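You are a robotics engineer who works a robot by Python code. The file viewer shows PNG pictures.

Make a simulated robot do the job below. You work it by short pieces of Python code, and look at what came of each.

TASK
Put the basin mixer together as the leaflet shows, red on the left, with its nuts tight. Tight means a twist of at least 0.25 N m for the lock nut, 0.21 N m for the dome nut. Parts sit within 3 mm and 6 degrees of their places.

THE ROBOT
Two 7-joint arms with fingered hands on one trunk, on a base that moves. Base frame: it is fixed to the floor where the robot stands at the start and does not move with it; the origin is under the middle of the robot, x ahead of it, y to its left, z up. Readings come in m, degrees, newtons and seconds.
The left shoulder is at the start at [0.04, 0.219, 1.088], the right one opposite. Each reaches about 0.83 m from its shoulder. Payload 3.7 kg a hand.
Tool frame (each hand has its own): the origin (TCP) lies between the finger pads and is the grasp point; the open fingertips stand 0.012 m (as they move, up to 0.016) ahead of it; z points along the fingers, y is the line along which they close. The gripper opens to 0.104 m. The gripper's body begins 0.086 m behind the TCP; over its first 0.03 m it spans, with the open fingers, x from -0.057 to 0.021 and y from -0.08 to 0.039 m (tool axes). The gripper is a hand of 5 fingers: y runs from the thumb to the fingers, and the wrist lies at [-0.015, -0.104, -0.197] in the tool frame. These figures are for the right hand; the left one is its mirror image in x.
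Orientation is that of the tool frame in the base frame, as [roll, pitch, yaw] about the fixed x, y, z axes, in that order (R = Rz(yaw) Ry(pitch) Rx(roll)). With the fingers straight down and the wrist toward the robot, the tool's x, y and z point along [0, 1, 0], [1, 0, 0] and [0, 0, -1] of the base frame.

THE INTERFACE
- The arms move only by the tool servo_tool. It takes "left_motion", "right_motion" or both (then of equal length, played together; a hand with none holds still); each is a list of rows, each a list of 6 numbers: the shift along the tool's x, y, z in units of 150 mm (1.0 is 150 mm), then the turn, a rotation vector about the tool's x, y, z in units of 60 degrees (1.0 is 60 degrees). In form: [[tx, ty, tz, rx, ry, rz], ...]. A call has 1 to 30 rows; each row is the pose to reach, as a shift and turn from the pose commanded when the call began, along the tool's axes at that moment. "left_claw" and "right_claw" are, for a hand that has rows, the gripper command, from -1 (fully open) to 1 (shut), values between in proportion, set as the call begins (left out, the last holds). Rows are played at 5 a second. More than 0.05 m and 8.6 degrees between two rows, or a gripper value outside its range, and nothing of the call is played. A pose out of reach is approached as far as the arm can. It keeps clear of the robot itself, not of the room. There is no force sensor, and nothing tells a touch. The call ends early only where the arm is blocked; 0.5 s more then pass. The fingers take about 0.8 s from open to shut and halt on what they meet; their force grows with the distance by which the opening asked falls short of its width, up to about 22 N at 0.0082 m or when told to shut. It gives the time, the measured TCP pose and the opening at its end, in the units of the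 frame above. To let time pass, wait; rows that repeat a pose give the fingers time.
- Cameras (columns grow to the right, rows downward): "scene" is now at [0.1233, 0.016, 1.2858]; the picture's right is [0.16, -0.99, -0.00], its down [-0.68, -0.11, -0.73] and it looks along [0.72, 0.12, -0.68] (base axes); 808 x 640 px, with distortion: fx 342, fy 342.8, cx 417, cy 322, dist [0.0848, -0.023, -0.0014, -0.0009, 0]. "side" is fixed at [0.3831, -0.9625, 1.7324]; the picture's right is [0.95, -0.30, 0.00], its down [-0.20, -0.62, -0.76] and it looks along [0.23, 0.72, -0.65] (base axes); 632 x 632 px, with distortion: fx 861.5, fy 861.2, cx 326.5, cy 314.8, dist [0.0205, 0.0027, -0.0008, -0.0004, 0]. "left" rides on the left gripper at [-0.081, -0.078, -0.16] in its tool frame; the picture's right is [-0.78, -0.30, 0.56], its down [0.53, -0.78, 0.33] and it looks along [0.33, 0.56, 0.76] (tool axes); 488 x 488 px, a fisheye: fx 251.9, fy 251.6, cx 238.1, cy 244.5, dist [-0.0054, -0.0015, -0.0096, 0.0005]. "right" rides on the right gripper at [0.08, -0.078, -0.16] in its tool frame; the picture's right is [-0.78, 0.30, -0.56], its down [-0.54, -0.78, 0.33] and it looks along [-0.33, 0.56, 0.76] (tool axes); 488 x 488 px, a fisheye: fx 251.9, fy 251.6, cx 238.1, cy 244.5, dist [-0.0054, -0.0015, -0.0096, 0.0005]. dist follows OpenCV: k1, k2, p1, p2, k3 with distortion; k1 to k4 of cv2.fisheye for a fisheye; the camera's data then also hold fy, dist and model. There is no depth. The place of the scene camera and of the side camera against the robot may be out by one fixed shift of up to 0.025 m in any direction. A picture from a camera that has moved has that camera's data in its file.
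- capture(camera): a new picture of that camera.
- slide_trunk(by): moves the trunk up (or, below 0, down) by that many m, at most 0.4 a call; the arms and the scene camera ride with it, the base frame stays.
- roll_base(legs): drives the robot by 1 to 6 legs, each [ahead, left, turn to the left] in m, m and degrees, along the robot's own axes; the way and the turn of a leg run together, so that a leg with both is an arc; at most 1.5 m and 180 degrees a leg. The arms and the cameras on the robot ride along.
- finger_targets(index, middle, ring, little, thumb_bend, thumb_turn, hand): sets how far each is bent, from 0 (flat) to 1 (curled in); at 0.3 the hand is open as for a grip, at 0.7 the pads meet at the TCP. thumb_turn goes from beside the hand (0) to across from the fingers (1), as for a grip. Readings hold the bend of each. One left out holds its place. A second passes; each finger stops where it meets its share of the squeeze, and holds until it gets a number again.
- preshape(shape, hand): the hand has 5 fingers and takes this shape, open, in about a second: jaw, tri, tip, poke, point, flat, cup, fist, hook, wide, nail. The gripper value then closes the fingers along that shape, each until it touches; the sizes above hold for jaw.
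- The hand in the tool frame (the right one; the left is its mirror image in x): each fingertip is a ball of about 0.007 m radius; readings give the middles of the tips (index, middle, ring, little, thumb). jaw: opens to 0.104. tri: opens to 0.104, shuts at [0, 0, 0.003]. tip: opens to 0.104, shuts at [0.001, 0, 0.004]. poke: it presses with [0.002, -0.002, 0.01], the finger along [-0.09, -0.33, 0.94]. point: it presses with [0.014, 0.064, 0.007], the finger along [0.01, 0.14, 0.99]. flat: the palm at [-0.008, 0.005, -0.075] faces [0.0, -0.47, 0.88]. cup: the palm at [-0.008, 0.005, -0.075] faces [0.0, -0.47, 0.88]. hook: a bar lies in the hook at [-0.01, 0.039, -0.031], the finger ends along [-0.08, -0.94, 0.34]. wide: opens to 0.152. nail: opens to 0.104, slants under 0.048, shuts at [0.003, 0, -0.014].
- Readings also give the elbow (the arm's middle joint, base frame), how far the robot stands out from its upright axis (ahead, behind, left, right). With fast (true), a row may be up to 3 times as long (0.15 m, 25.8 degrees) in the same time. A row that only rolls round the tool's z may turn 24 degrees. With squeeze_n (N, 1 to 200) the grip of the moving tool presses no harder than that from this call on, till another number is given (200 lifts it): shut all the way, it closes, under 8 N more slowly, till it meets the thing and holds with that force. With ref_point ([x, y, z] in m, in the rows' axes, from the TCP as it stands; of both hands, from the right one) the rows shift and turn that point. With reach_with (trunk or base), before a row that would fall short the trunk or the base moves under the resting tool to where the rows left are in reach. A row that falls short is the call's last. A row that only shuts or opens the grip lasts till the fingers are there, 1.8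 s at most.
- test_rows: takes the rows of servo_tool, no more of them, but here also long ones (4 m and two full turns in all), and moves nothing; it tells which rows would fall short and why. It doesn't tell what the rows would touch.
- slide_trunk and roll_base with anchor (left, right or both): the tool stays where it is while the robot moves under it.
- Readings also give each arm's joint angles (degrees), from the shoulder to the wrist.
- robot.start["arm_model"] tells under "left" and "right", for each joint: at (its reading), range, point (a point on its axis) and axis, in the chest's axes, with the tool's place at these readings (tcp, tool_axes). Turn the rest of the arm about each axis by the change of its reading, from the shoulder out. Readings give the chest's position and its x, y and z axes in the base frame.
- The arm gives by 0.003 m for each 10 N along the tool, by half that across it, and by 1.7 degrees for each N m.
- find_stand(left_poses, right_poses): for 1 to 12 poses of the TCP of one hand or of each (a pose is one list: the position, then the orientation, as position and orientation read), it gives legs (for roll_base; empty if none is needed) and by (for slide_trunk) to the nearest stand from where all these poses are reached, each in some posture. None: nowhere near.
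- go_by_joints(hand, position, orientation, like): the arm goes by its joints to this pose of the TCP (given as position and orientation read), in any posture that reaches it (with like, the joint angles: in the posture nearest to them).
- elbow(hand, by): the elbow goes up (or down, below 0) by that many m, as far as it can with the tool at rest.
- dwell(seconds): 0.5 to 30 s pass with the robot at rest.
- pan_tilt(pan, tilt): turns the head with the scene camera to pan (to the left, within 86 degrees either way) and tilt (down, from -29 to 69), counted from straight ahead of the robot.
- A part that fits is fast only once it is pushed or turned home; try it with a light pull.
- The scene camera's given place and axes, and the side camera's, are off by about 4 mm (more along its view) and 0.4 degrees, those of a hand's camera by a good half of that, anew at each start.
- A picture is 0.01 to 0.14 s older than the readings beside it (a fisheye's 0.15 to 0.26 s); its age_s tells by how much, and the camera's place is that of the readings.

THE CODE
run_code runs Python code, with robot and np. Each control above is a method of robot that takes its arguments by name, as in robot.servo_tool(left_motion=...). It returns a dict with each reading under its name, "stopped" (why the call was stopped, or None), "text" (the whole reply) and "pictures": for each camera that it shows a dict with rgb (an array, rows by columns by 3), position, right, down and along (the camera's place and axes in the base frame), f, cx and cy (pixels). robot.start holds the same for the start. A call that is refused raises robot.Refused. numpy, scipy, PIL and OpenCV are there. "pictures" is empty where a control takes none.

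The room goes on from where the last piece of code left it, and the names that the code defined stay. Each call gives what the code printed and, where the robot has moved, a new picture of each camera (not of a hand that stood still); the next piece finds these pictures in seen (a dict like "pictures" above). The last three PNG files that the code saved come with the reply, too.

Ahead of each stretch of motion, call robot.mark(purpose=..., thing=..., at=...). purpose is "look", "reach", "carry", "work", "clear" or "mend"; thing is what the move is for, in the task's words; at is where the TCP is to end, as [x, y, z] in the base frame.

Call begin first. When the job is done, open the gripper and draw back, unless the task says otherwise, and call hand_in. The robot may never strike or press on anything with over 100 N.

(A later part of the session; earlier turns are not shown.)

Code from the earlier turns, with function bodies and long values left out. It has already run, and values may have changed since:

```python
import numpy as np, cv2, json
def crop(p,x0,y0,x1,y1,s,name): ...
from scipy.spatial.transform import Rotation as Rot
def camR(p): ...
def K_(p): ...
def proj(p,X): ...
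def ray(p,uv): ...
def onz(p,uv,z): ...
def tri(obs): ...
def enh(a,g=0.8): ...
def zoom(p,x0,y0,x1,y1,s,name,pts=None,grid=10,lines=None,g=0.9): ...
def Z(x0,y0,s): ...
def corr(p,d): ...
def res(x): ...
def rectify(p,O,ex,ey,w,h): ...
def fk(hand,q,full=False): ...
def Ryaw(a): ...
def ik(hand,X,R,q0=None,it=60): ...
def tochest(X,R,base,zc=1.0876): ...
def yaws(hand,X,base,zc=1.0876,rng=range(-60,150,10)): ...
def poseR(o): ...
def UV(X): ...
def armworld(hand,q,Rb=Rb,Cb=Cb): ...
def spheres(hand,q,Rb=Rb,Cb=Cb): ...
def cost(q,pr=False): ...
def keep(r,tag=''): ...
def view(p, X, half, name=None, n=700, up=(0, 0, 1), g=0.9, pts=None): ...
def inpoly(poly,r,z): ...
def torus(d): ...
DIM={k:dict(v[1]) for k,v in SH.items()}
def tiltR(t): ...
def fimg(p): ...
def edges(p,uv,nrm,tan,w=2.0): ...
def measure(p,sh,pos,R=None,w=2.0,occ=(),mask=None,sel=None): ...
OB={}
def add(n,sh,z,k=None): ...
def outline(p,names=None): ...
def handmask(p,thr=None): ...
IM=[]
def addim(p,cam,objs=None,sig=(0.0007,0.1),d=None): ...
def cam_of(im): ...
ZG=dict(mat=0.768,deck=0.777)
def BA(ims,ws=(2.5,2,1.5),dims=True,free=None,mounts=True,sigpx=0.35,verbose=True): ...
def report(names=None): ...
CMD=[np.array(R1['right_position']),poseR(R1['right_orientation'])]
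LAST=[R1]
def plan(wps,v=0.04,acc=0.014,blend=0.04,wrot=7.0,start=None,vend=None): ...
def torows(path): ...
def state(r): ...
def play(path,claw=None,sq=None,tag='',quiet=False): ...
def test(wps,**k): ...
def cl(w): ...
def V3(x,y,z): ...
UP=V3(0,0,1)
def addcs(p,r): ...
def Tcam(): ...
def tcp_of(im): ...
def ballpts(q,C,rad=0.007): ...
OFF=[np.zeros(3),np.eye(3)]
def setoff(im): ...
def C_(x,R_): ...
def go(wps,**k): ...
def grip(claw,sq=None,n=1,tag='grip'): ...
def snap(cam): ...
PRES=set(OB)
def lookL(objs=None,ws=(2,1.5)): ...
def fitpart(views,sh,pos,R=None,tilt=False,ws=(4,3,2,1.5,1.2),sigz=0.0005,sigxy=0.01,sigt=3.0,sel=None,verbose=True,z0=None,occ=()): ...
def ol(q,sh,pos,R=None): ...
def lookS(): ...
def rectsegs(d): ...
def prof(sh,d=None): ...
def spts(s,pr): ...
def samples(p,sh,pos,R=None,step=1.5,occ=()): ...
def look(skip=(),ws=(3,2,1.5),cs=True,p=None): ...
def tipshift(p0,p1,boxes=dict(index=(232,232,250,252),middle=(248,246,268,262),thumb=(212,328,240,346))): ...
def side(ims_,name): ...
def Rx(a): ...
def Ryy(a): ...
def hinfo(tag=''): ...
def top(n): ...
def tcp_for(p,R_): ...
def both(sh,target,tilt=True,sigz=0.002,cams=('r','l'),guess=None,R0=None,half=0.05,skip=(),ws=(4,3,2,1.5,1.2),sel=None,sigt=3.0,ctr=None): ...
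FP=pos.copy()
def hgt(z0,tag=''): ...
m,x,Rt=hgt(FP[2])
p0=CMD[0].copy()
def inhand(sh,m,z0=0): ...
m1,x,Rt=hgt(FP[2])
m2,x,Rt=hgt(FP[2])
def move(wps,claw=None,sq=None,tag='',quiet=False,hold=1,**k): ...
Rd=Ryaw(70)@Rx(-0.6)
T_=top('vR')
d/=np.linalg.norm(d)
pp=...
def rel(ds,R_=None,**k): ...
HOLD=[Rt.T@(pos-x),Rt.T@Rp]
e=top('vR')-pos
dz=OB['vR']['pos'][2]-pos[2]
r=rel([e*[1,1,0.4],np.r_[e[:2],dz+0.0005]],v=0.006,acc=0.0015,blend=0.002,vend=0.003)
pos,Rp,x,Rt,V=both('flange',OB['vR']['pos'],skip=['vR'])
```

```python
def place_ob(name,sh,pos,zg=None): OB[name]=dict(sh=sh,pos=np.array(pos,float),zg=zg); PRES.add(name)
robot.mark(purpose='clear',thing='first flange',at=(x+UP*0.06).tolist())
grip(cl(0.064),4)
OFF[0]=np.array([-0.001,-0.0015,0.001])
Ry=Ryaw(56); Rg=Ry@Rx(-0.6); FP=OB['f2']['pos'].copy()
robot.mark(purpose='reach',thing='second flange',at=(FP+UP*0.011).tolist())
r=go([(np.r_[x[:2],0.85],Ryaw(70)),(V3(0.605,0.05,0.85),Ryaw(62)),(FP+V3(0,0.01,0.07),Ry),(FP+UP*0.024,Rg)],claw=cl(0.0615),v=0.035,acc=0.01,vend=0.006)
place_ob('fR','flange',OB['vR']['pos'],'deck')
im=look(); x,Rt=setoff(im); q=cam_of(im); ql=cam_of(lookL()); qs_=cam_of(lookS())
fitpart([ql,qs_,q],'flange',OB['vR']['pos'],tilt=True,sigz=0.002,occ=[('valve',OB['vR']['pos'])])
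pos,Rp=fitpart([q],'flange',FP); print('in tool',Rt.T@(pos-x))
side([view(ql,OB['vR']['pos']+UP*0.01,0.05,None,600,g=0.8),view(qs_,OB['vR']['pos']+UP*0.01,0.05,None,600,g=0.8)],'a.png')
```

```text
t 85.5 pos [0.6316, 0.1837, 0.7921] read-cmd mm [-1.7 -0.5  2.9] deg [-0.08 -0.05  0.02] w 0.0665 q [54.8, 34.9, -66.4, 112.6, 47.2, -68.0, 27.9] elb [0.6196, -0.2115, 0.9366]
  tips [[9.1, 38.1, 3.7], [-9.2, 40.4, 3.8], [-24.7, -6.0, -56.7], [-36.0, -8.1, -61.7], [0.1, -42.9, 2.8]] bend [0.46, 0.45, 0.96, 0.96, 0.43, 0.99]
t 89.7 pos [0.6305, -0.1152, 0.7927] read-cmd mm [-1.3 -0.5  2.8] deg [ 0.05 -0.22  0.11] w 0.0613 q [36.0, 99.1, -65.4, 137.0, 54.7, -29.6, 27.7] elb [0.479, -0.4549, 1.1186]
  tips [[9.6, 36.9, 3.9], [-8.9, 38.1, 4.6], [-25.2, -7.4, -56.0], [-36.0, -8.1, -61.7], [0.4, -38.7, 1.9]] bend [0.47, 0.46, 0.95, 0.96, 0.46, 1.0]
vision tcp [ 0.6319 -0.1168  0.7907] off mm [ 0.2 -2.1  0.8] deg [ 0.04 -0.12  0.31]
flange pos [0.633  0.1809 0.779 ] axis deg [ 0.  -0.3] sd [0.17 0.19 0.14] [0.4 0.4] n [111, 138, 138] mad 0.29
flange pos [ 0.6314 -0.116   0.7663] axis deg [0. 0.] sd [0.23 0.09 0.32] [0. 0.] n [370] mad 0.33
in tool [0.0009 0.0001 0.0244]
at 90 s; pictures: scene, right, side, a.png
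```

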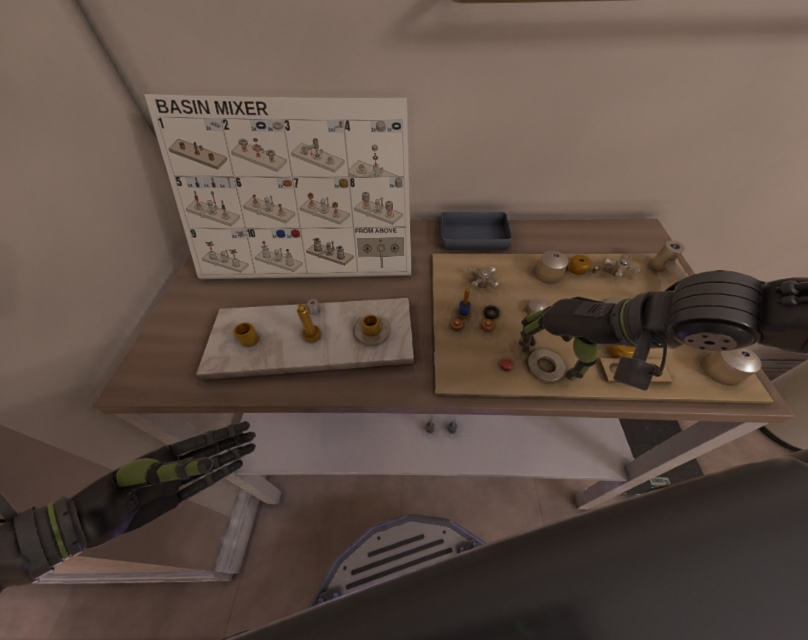

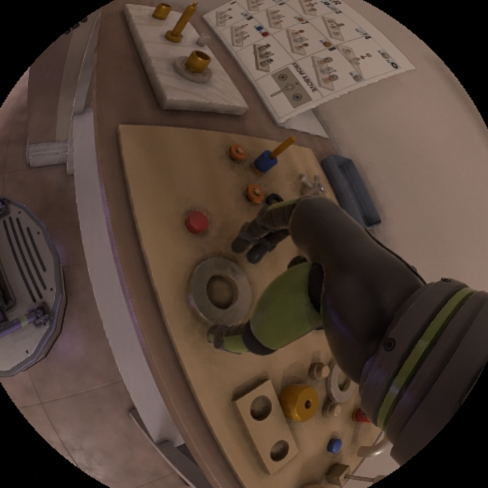

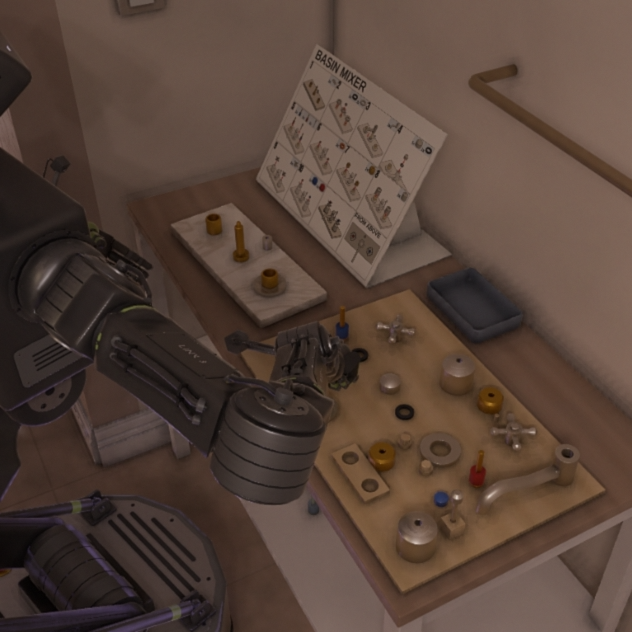

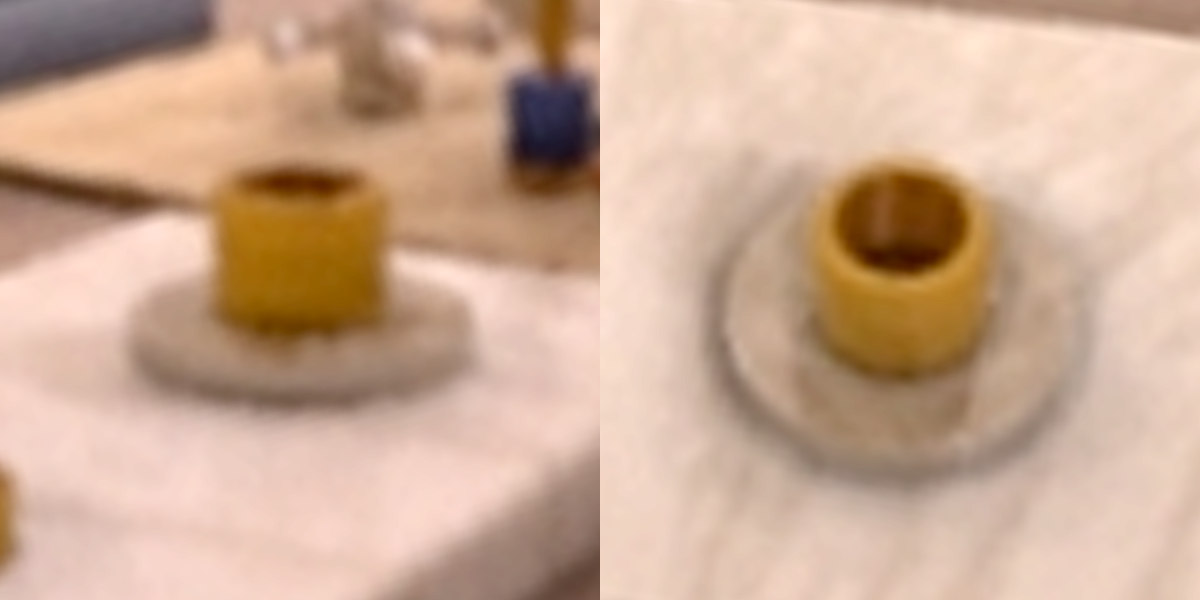

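```python
def pick_flange(name,pos,Rg):
    FP=pos.copy(); tgt=FP+UP*0.0097
    go([(tgt+UP*0.009,Rg),(tgt,Rg)],v=0.005,acc=0.003,vend=0.002,blend=0.004,quiet=True)
    r=grip(cl(0.046),3.5,n=2)
    m,x,Rt=hgt(FP[2]); lag=(x-CMD[0]-OFF[0])[2]; pos,Rp=fitpart([cam_of(m)],'flange',FP); print('lag',lag,'in tool',Rt.T@(pos-x))
    PRES.discard(name); lag=float(np.clip(lag,0.001,0.003)); p0=CMD[0].copy()
    r=play([(p0+UP*d,CMD[1]) for d in(lag*.5,lag*.75,lag,lag+.0002,lag+.0004,lag+0.0015,lag+0.0035,lag+0.0055,lag+0.0055)])
    m2,x2,Rt2=hgt(FP[2]); pos2,Rp=fitpart([cam_of(m2)],'flange',pos+UP*(x2[2]-x[2]),tilt=True,sigz=0.002); print('in tool',Rt2.T@(pos2-x2))
    side([zoom(k['p'],180,205,310,365,5,None,grid=0,g=0.6) for k in(m,m2)],'a.png')
    HOLD[:]=[Rt2.T@(pos2-x2),Rt2.T]; return m2,pos2
m2,pos=pick_flange('f2',pos,Rg)
```

```text
t 92.1 pos [0.6298, -0.1142, 0.7797] read-cmd mm [-1.4 -0.4  4.5] deg [-0.05 -0.07  0.31] w 0.0535 q [35.4, 97.5, -66.8, 136.2, 51.0, -29.4, 29.8] elb [0.4832, -0.4494, 1.1057]
  tips [[8.6, 31.6, 4.0], [-8.4, 32.3, 4.2], [-25.2, -7.4, -56.0], [-36.0, -8.1, -61.7], [-0.4, -37.6, 3.2]] bend [0.51, 0.51, 0.95, 0.96, 0.48, 1.0]
 height 12.20 off [-0.3 -0.8  3.3] [-0.19 -0.13  0.47]
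flange pos [ 0.6319 -0.1164  0.7653] axis deg [0. 0.] sd [0.2  0.09 0.28] [0. 0.] n [376] mad 0.39
lag 0.0024989472815116764 in tool [-0.0018 -0.0011  0.0132]
t 94.4 pos [0.6302, -0.1134, 0.7845] read-cmd mm [-1.   0.4  1.3] deg [ 0.06 -0.26  0.21] w 0.0508 q [35.6, 98.4, -66.2, 136.8, 52.2, -29.3, 29.4] elb [0.4801, -0.4511, 1.1134]
  tips [[8.4, 30.0, 4.3], [-8.9, 30.8, 3.9], [-25.3, -6.2, -62.4], [-37.4, -7.0, -66.6], [-1.4, -36.9, 2.9]] bend [0.52, 0.52, 0.99, 1.0, 0.48, 1.0]
 height 17.56 off [-0.3 -1.3  0.7] [ 0.05 -0.2   0.39]
flange pos [ 0.6336 -0.1166  0.7672] axis deg [-1.6  0.3] sd [0.37 0.12 0.53] [0.5 0.4] n [362] mad 0.3
in tool [-0.0031  0.0001  0.0167]
at 94 s; pictures: scene, right, side, a.png
```

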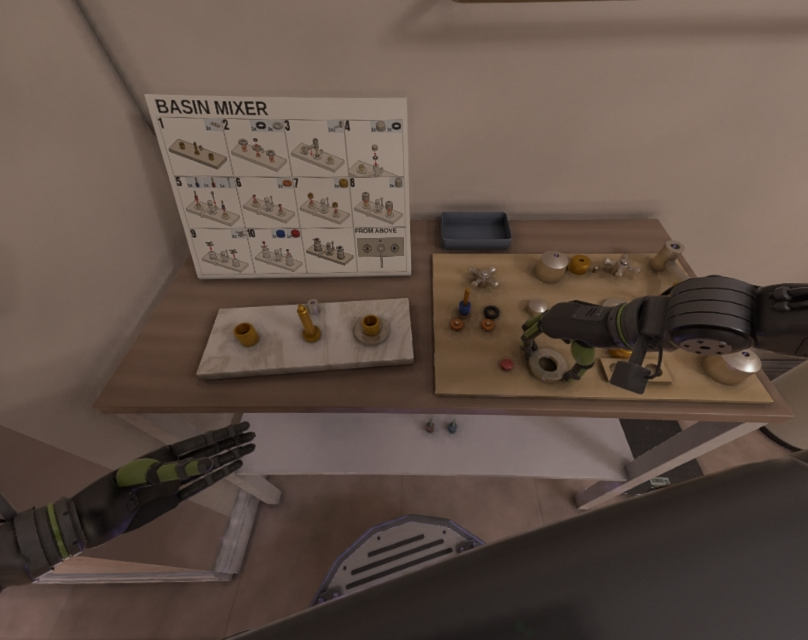

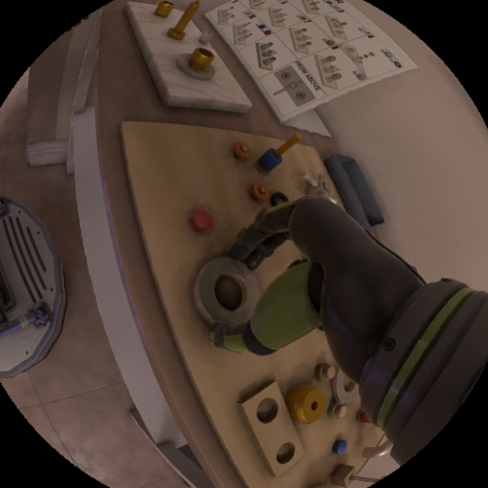

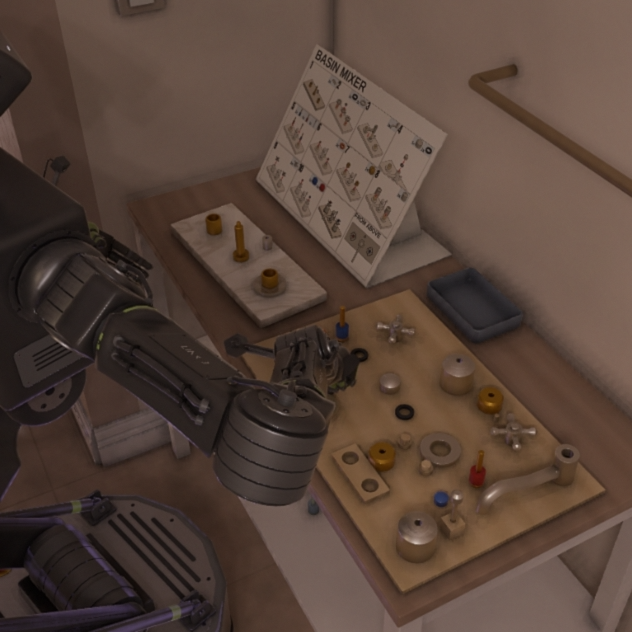

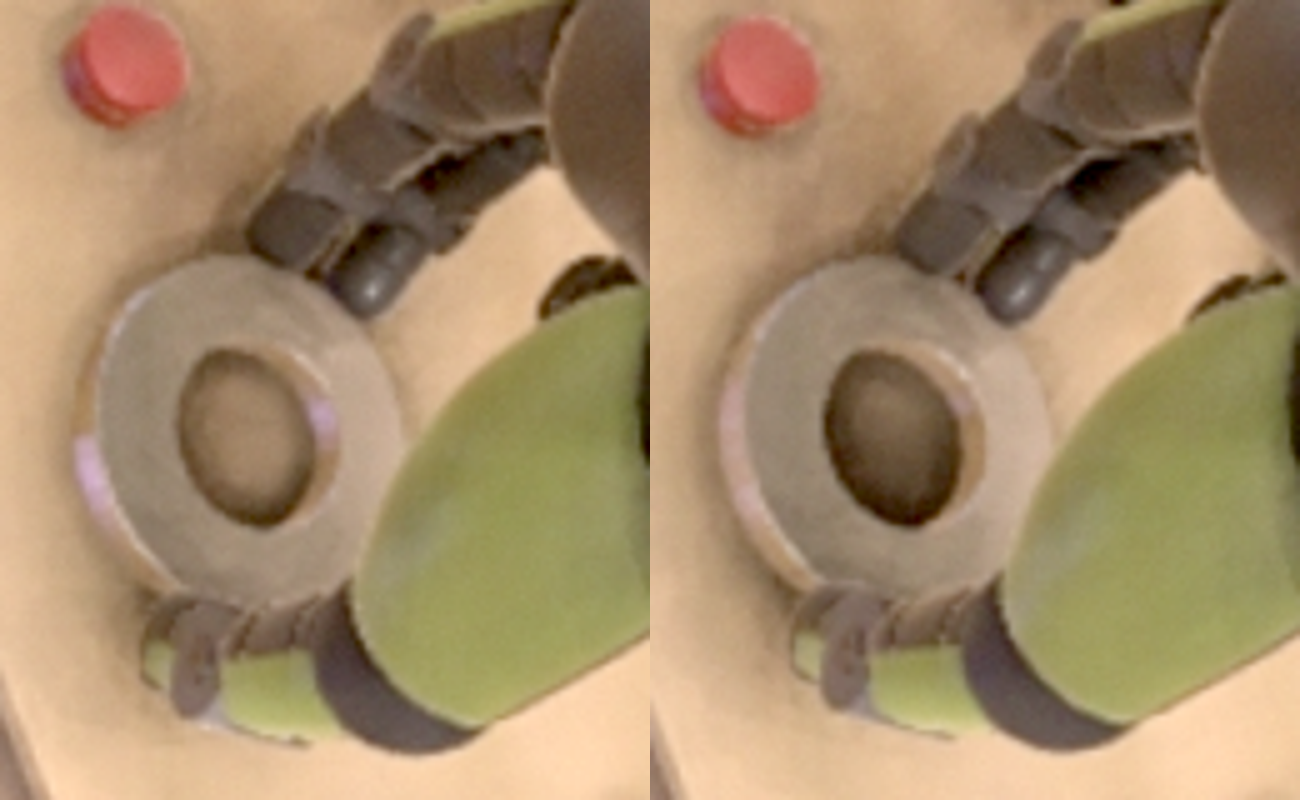

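```python
x,Rt=setoff(m2); HOLD[:]=[V3(-0.0007,-0.0015,0.012),Rt.T]
ps=np.radians(DIM['mat']['psi']*.2); e1=V3(np.cos(ps),np.sin(ps),0); e2=V3(-np.sin(ps),np.cos(ps),0)
CORNER=OB['mat']['pos']-e1*(DIM['mat']['a']*1e-3-0.013)+e2*(DIM['mat']['b']*1e-3-0.013); print(CORNER,UV(CORNER))
robot.mark(purpose='carry',thing='second flange',at=(CORNER+UP*0.012).tolist())
p=x+Rt@HOLD[0]
pp=[np.r_[p[:2],0.783],CORNER+UP*0.016-e2*0.04,CORNER+UP*0.005,CORNER+UP*0.0005]
r=go([(tcp_for(p,Rg),Rg) for p in pp],v=0.014,acc=0.003,blend=0.015,vend=0.003)
m,x,Rt=hgt(ZG['mat']); q=cam_of(m); ql=cam_of(lookL()); qs_=cam_of(lookS())
pos,Rp=fitpart([q,ql,qs_],'flange',CORNER,tilt=True,sigz=0.001); print('in tool',Rt.T@(pos-x),UV(pos))
side([zoom(q,170,205,310,365,5,None,lines=[ol(q,'flange',pos,Rp)],grid=0,g=0.6),view(ql,pos+UP*0.01,0.055,None,700,g=0.7)],'a.png')
```

```text
vision tcp [ 0.6309 -0.1151  0.7839] off mm [-0.3 -1.3  0.7] deg [ 0.05 -0.2   0.39]
[0.5606 0.0424 0.7669] [ 0.5584 -0.0654  0.7669]
t 96.7 pos [0.5981, -0.0502, 0.7965] read-cmd mm [ 37.  -95.4  17.8] deg [ 0.11 -0.12 -0.01] w 0.0506 q [37.8, 85.4, -62.7, 144.1, 42.3, -48.4, 43.3] elb [0.5189, -0.4308, 1.0569]
  tips [[8.4, 30.0, 4.3], [-8.9, 30.8, 3.9], [-25.3, -6.2, -62.4], [-37.4, -7.0, -66.6], [-1.4, -36.9, 2.9]] bend [0.52, 0.52, 0.99, 1.0, 0.49, 1.0]
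 height 27.68 off [ 38.7 -95.9  15.9] [ 0.02 -0.01  0.15]
flange pos [0.5594 0.0412 0.7666] axis deg [0.1 6. ] sd [0.29 0.24 0.29] [0.6 0.9] n [61, 83, 58] mad 0.46
in tool [0.0851 0.053  0.0286] [ 0.557  -0.0663  0.7666]
at 97 s; pictures: scene, right, side, a.png
```

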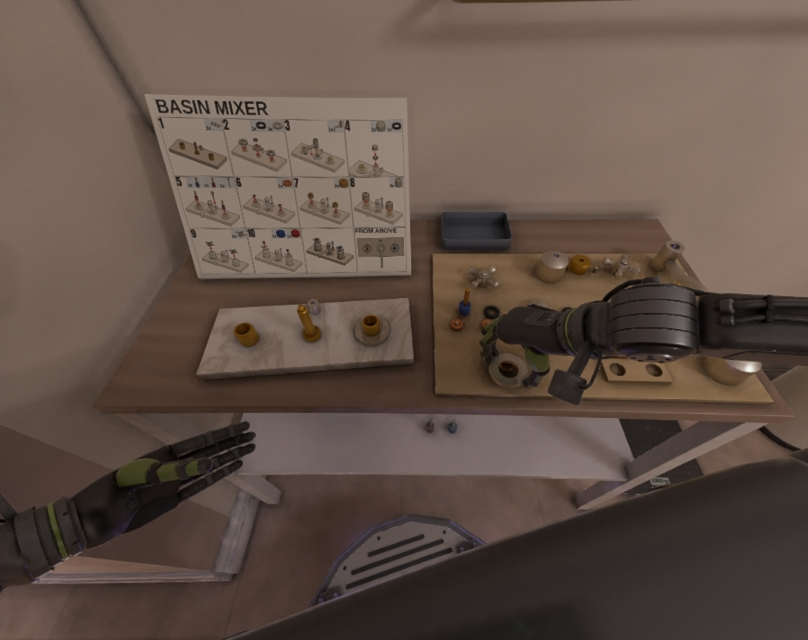

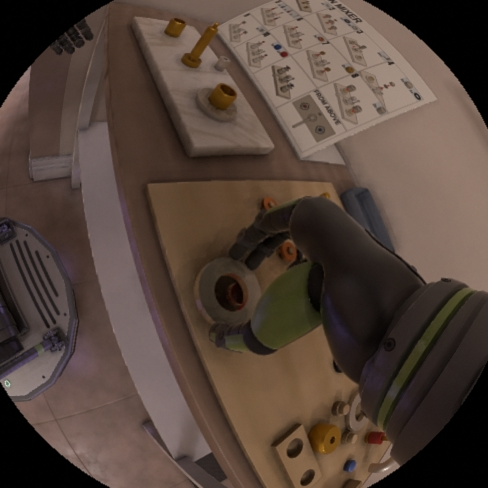

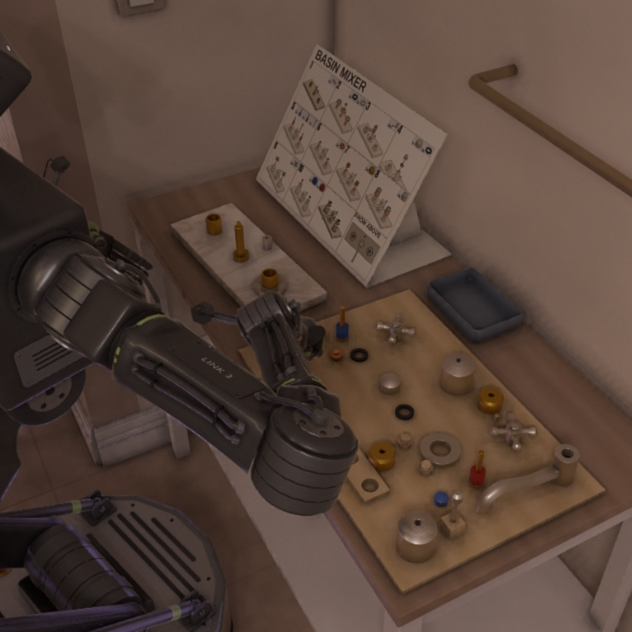

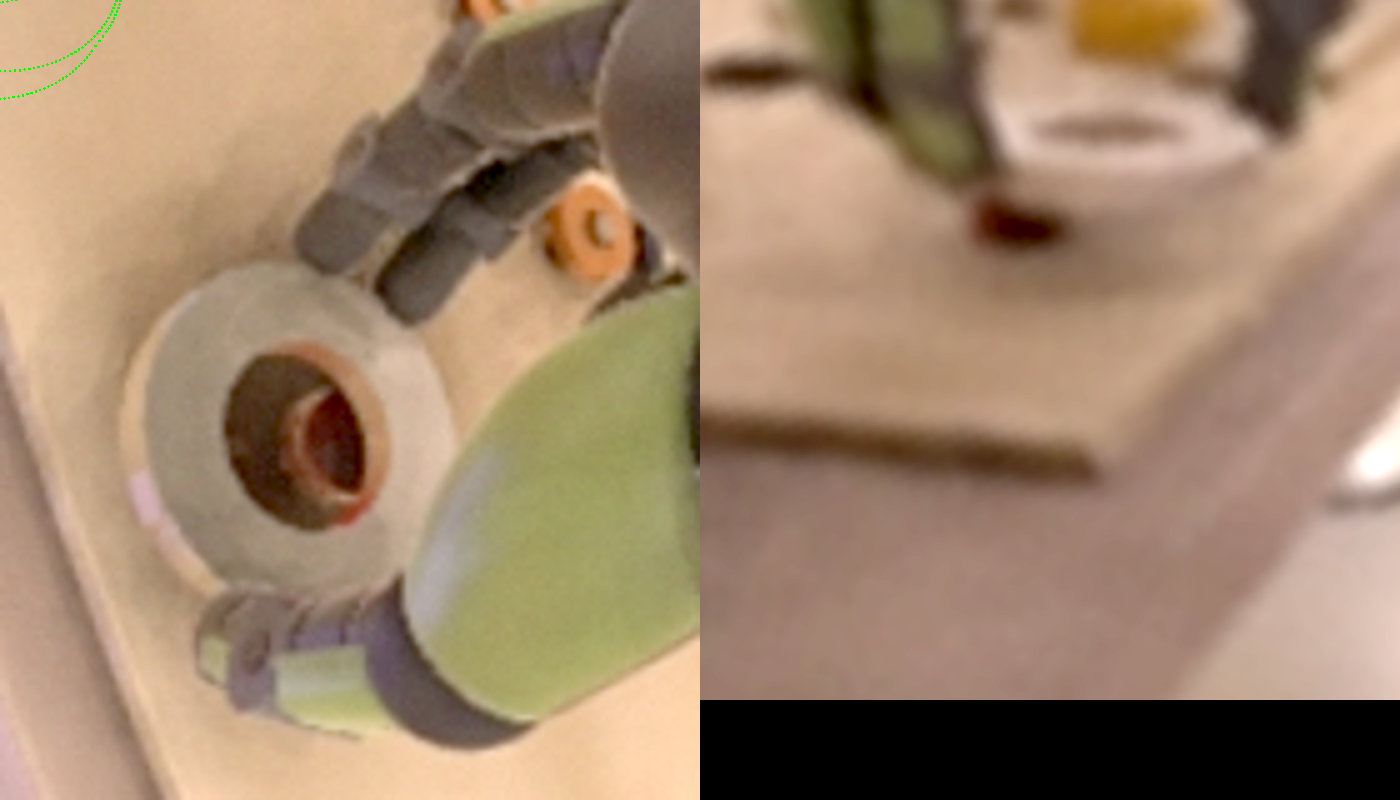

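```python
print(LAST[0]['text'][:600])
IMbad=IM[-3:]
BASE=(0.2091,0.0116,27.1)
def qfor(X,R_,q0=None):
    r=LAST[0]; ax=np.array(r['chest axes']); Xc=ax@(X-np.array(r['chest position'])); return ik('right',Xc,ax@R_,q0=r['right_joint angles'] if q0 is None else q0)
for a in (56,65,70,75,80,90):
    q_,e=qfor(CORNER+UP*0.01,Ryaw(a)); print(a,q_.round(0),round(e,4))
print([k for k in LAST[0].keys()])
```

```text
time_s: 96.7
left_position: [0.3988, 0.3022, 0.8116]
left_orientation: [-84.1, 38.7, -147.3]
left_grip_width: 0.1036
left_shape: jaw
left_bend: [0.3, 0.3, 0.3, 0.3, 0.3, 0.97]
left_fingertips: [[-0.0061, 0.0572, 0.0028], [0.0112, 0.0595, 0.0039], [0.0277, 0.0602, 0.0006], [0.0424, 0.0564, -0.0193], [-0.0003, -0.0591, 0.002]]
left_joint angles: [-35.9, 69.8, -3.0, 124.5, 129.6, -26.0, 47.8]
left_elbow: [-0.0359, 0.4654, 0.9865]
right_position: [0.5981, -0.0502, 0.7965]
right_orientation: [179.4, -0.1, 145.6]
right_grip_width: 0.0506
right_shape: tri
right_bend: [0.52, 0.52, 0.99, 1.0, 0.49, 1.0
56 [ 39.  57. -66. 142.  30. -73.  51.] 0.0038
65 [ 40.  60. -65. 141.  37. -66.  40.] 0.0
70 [ 41.  61. -65. 139.  41. -62.  34.] 0.0
75 [ 42.  61. -65. 138.  46. -60.  27.] 0.0
80 [ 43.  62. -65. 137.  51. -57.  20.] 0.0
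90 [ 46.  62. -67. 133.  62. -54.   5.] 0.0
['stopped', 'text', 'time_s', 'left_position', 'left_orientation', 'left_grip_width', 'left_shape', 'left_bend', 'left_fingertips', 'left_joint angles', 'left_elbow', 'right_position', 'right_orientation', 'right_grip_width', 'right_shape', 'right_bend', 'right_fingertips', 'right_joint angles', 'right_elbow', 'right hand out of reach, approached as far as the arm can', "right joints allow a turn about the tool's z of", 'trunk travel left (down, up)', 'robot x, y, heading', 'stands out', 'chest position', 'chest axes', 'head pan, tilt', 'pictures', 'cmd', 'tag']
at 97 s; pictures: none, as the robot has not moved
```

```python
print(LAST[0]['right hand out of reach, approached as far as the arm can'])
t=robot.test_rows(right_motion=[[0,0,0,0,0,0]]); print(t)
x,Rt=tcp_of(m); print(x,np.array(LAST[0]['right_fingertips'])@Rt.T+x)
```

```text
row 9 (row 9: joint 4 at its end (1 is at the shoulder); short by 0.015 m and 0.0 degrees)
{'stopped': None, 'text': 'every row is in reach\nright fingertips at the last pose, as now bent (base frame): [[0.608, -0.021, 0.792], [0.623, -0.029, 0.792], [0.615, -0.07, 0.857], [0.624, -0.077, 0.862], [0.578, -0.081, 0.792]]', 'every row is in reach': '', 'right fingertips at the last pose, as now bent (base frame)': [[0.608, -0.021, 0.792], [0.623, -0.029, 0.792], [0.615, -0.07, 0.857], [0.624, -0.077, 0.862], [0.578, -0.081, 0.792]], 'pictures': {}}
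[ 0.5998 -0.0507  0.7946] [[ 0.6098 -0.0211  0.7905]
 [ 0.6245 -0.0302  0.7909]
 [ 0.6171 -0.0705  0.8569]
 [ 0.6266 -0.0781  0.861 ]
 [ 0.5802 -0.082   0.7914]]
at 97 s; pictures: scene, side
```

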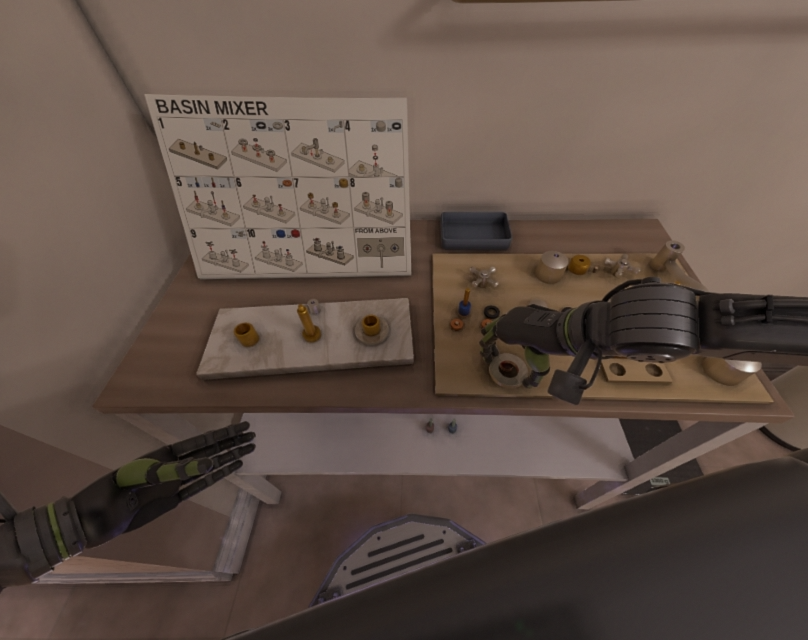

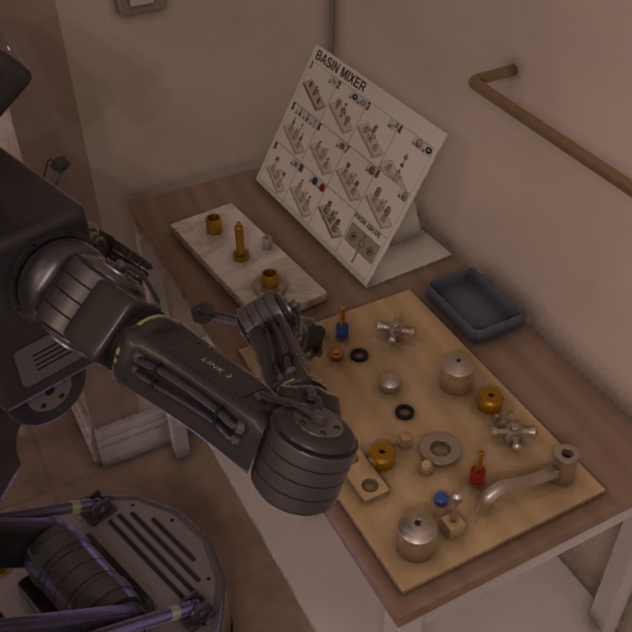

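```python
def play(path,claw=None,sq=None,tag='',quiet=False,check=True):
    if check and np.linalg.norm(path[-1][0]-CMD[0])+Rot.from_matrix(path[-1][1]@CMD[1].T).magnitude()*.2>0.004:
        n=len(path); tp=path if n<=30 else [path[int(i)] for i in np.linspace(0,n-1,30)]
        t=robot.test_rows(right_motion=torows(tp))
        if 'every row is in reach' not in t: print(t['text']); raise RuntimeError('not in reach; nothing moved')
    for i in range(0,len(path),30):
        ch=path[i:i+30]; kw=dict(right_motion=torows(ch))
        if claw is not None and i==0: kw['right_claw']=float(claw)
        if sq is not None and i==0: kw['squeeze_n']=float(sq)
        r=robot.servo_tool(**kw); CMD[0],CMD[1]=np.array(ch[-1][0]),ch[-1][1]; keep(r,tag); LAST[0]=r
        bad=[k for k in r if 'reach' in k or 'blocked' in k or 'backed' in k]
        if r['stopped'] or bad:
            print([(k,r[k]) for k in bad]); CMD[0]=np.array(r['right_position'])-V3(-.0013,-.0005,.0022); CMD[1]=poseR(r['right_orientation']); r['cmd']=(CMD[0].copy(),CMD[1].copy()); state(r); raise RuntimeError('stopped: '+str(r['stopped']))
        r['cmd']=(CMD[0].copy(),CMD[1].copy())
    if not quiet: state(r)
    return r
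CMD[0]=x-OFF[0]; CMD[1]=OFF[1].T@Rt; LAST[0]['cmd']=(CMD[0].copy(),CMD[1].copy())
CORNER=OB['mat']['pos']-e1*(DIM['mat']['a']*1e-3-0.009)+e2*(DIM['mat']['b']*1e-3-0.016); print(UV(CORNER))
Ry=Ryaw(73); Rg=Ry@Rx(-0.6)
robot.mark(purpose='carry',thing='second flange',at=(CORNER+UP*0.012).tolist())
wp=[(V3(0.592,-0.005,0.783),Ryaw(68)@Rx(-.6)),(CORNER+UP*0.007,Rg),(CORNER+UP*0.0005,Rg)]
r=go([(tcp_for(p,R_),R_) for p,R_ in wp],v=0.014,acc=0.003,blend=0.015,vend=0.003,wrot=8)
m,x,Rt=hgt(ZG['mat']); q=cam_of(m); ql=cam_of(lookL()); qs_=cam_of(lookS())
pos,Rp=fitpart([q,ql,qs_],'flange',x+Rt@HOLD[0],tilt=True,sigz=0.001); print('in tool',Rt.T@(pos-x),UV(pos))
side([zoom(q,170,205,310,365,5,None,lines=[ol(q,'flange',pos,Rp)],grid=0,g=0.6),view(ql,pos+UP*0.01,0.055,None,700,g=0.7)],'a.png')
```

```text
[ 0.5544 -0.0684  0.7669]
t 99.6 pos [0.5552, 0.0426, 0.7801] read-cmd mm [-2.1  1.1  1.4] deg [-0.08  0.05  0.49] w 0.05 q [44.7, 62.8, -68.6, 140.7, 43.5, -59.5, 32.4] elb [0.5755, -0.3534, 0.972]
  tips [[7.6, 31.4, 4.0], [-8.9, 30.8, 3.9], [-25.3, -6.2, -62.4], [-37.4, -7.0, -66.6], [-1.4, -36.9, 2.9]] bend [0.52, 0.52, 0.99, 1.0, 0.5, 1.0]
 height 12.47 off [-1.7 -0.5  0.7] [-0.13  0.02  0.59]
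flange pos [0.5559 0.0386 0.7677] axis deg [-1.2  1. ] sd [0.14 0.14 0.17] [0.5 0.4] n [117, 116, 34] mad 0.19
in tool [-0.0011 -0.0023  0.0117] [ 0.5531 -0.0682  0.7677]
at 100 s; pictures: scene, right, side, a.png
```

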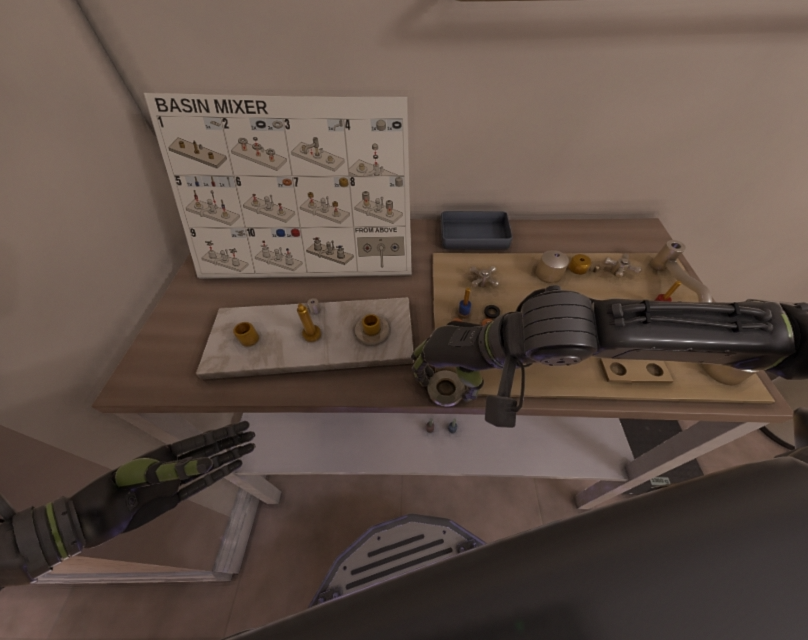

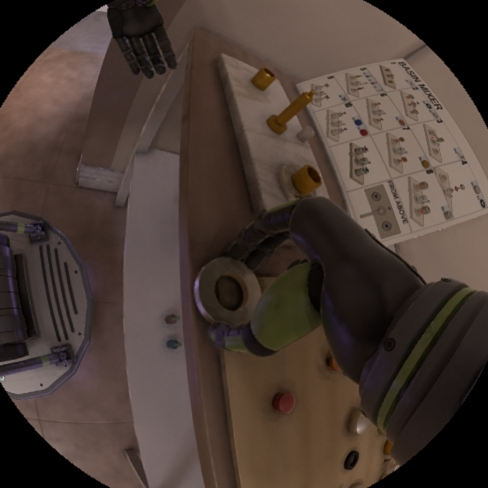

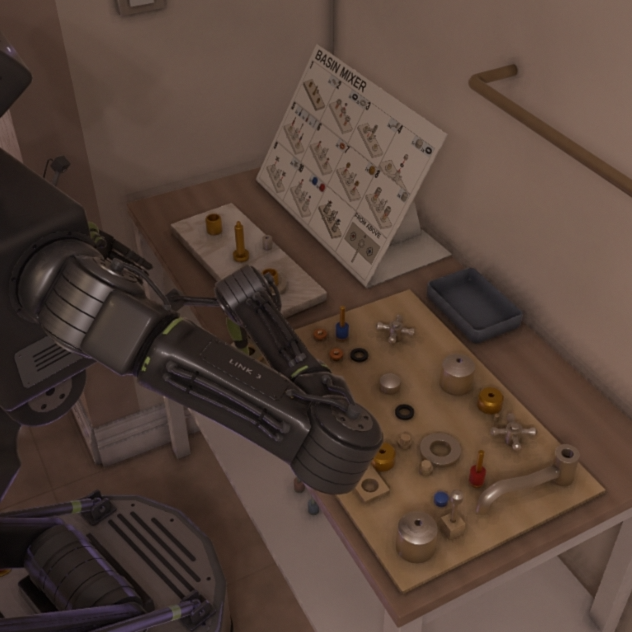

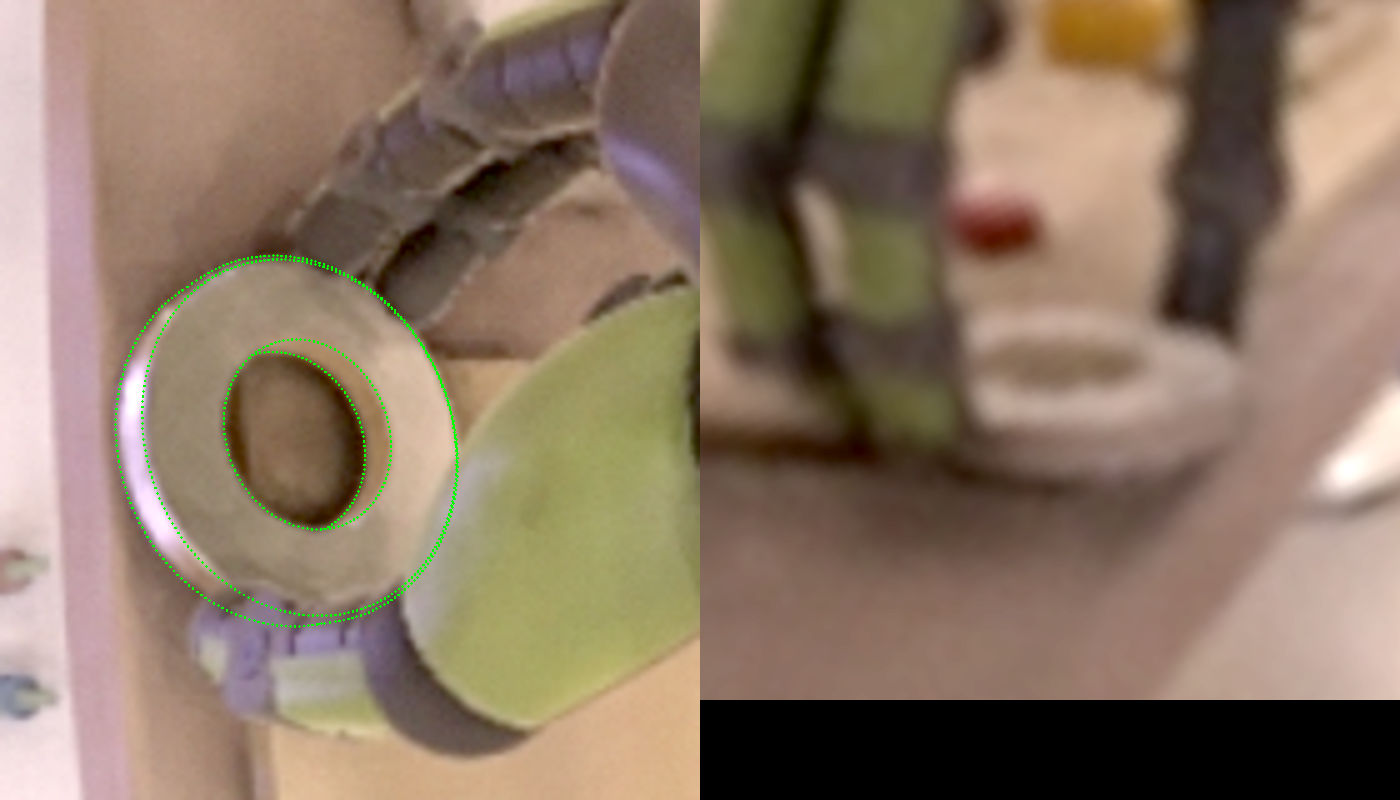

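```python
p0=CMD[0].copy(); d=Rt@V3(-0.0005,-0.001,0)
robot.mark(purpose='reach',thing='second flange',at=(pos+UP*0.008).tolist())
r=play([(p0-UP*0.001,CMD[1])]*2,quiet=True)
r=play([(p0-UP*z+d*f,CMD[1]) for z,f in((0.001,0),(0.0025,.5),(0.004,1),(0.0046,1))],claw=cl(0.061),quiet=True)
r=grip(cl(0.044),7,n=2)
m,x,Rt=hgt(ZG['mat']); q=cam_of(m); ql=cam_of(lookL()); qs_=cam_of(lookS())
pos,Rp=fitpart([q,ql,qs_],'flange',np.r_[pos[:2],ZG['mat']],tilt=True,sigz=0.001); print('in tool',Rt.T@(pos-x),UV(pos))
side([zoom(q,170,205,310,365,5,None,lines=[ol(q,'flange',pos,Rp)],grid=0,g=0.6),view(ql,pos+UP*0.01,0.055,None,700,g=0.7)],'a.png')
```

```text
t 103.8 pos [0.5552, 0.039, 0.7753] read-cmd mm [-2.3 -1.4  1.2] deg [-0.05  0.15  0.49] w 0.051 q [43.8, 63.4, -68.9, 140.4, 42.7, -58.3, 32.1] elb [0.5726, -0.3581, 0.9739]
  tips [[9.4, 31.9, 4.1], [-8.5, 31.6, 4.0], [-24.9, -6.8, -61.2], [-36.2, -8.3, -67.8], [0.4, -33.5, 2.6]] bend [0.5, 0.51, 0.99, 1.0, 0.5, 1.0]
 height 6.86 off [-1.7 -1.7 -0.3] [-0.07  0.    0.61]
flange pos [0.5558 0.039  0.7672] axis deg [-0.2  0.5] sd [0.15 0.12 0.18] [0.4 0.4] n [134, 129, 21] mad 0.21
in tool [-0.      0.0003  0.0065] [ 0.5531 -0.0678  0.7672]
at 104 s; pictures: scene, right, side, a.png
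```

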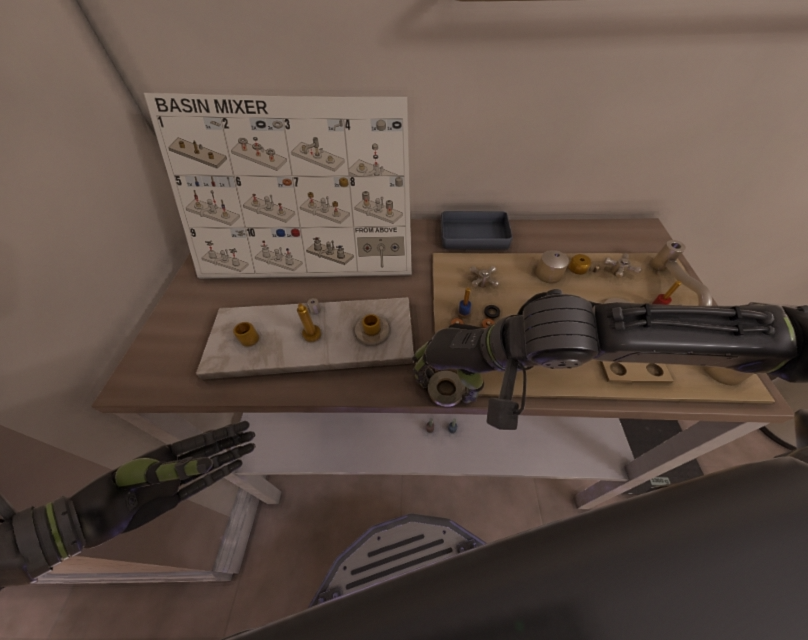

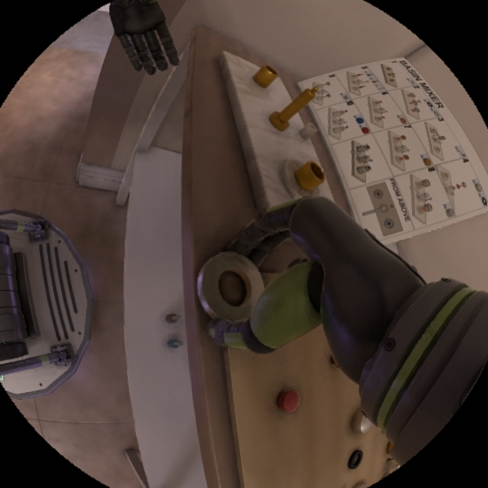

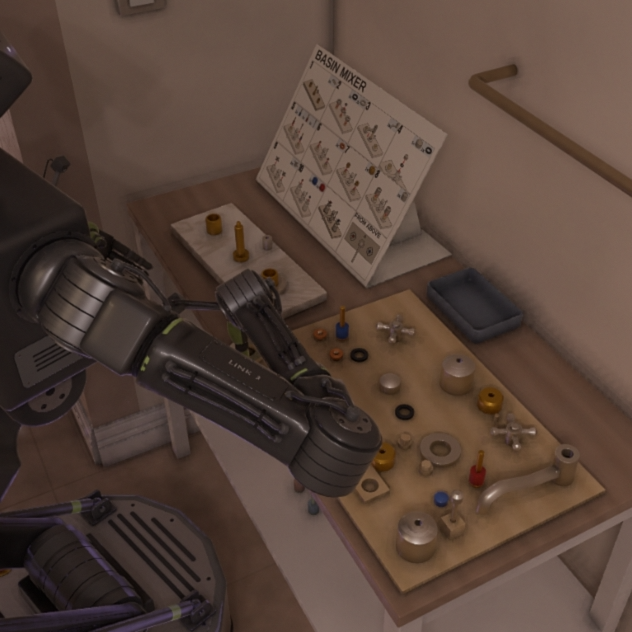

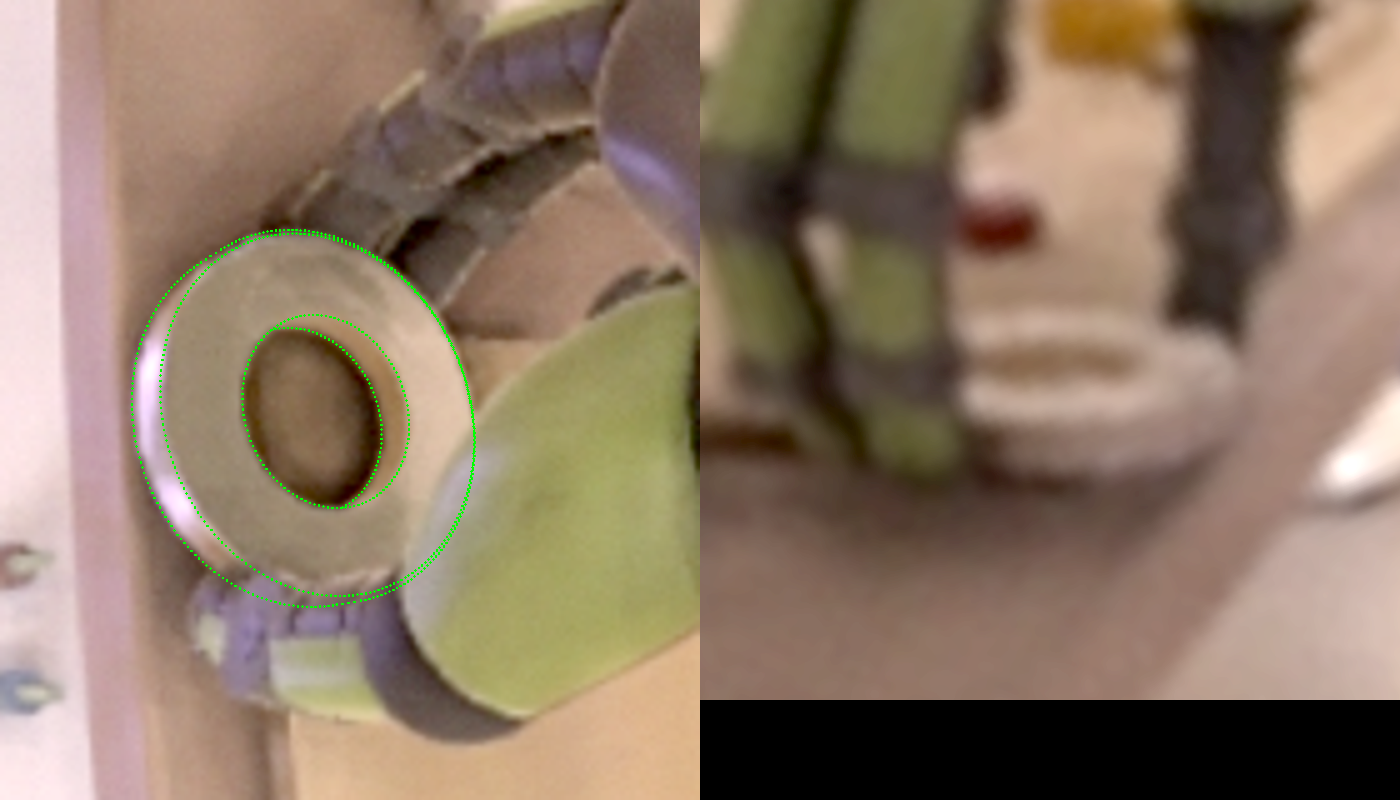

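```python
x,Rt=setoff(m); HOLD[:]=[Rt.T@(pos-x),Rt.T]
Rd=Ryaw(68)@Rx(-0.6); PB=OB['post']['pos']
robot.mark(purpose='carry',thing='second flange',at=(PB+UP*0.013).tolist())
wp=[(np.r_[pos[:2]+[0.004,0.0],0.83],Rg),(V3(0.585,0.16,0.875),Rd),(PB+UP*0.098,Rd),(PB+UP*0.06,Rd),(PB+UP*0.017,Rd)]
r=go([(tcp_for(p,R_),R_) for p,R_ in wp],v=0.022,acc=0.005,blend=0.02,vend=0.004)
pos,Rp,x,Rt,V=both('flange',PB+UP*0.0102)
```

```text
vision tcp [0.5557 0.0387 0.7738] off mm [-1.7 -1.7 -0.3] deg [-0.07  0.    0.61]
t 109.5 pos [0.6012, 0.2801, 0.8052] read-cmd mm [-4.5 -0.4  2.8] deg [0.41 0.13 0.31] w 0.0513 q [61.9, 17.9, -72.5, 101.3, 42.5, -71.2, 37.4] elb [0.6234, -0.1111, 0.9472]
  tips [[9.4, 31.9, 4.1], [-8.5, 31.6, 4.0], [-24.7, -4.8, -65.2], [-37.2, -5.4, -69.8], [0.4, -33.5, 2.6]] bend [0.5, 0.51, 1.0, 1.0, 0.5, 1.0]
vision tcp [0.6021 0.2802 0.8026] off mm [-3.6 -0.3  0.1] deg [0.29 0.04 0.47]
flange pos [0.6022 0.2802 0.7961] axis deg [ 1.2 -0.8] sd [0.17 0.11 0.16] [0.4 0.4] n [120, 95] mad 0.26
in tool [-0.1 -0.1  6.5] part-target mm [-2.    0.99  7.26]
at 110 s; pictures: scene, right, side, a.png
```

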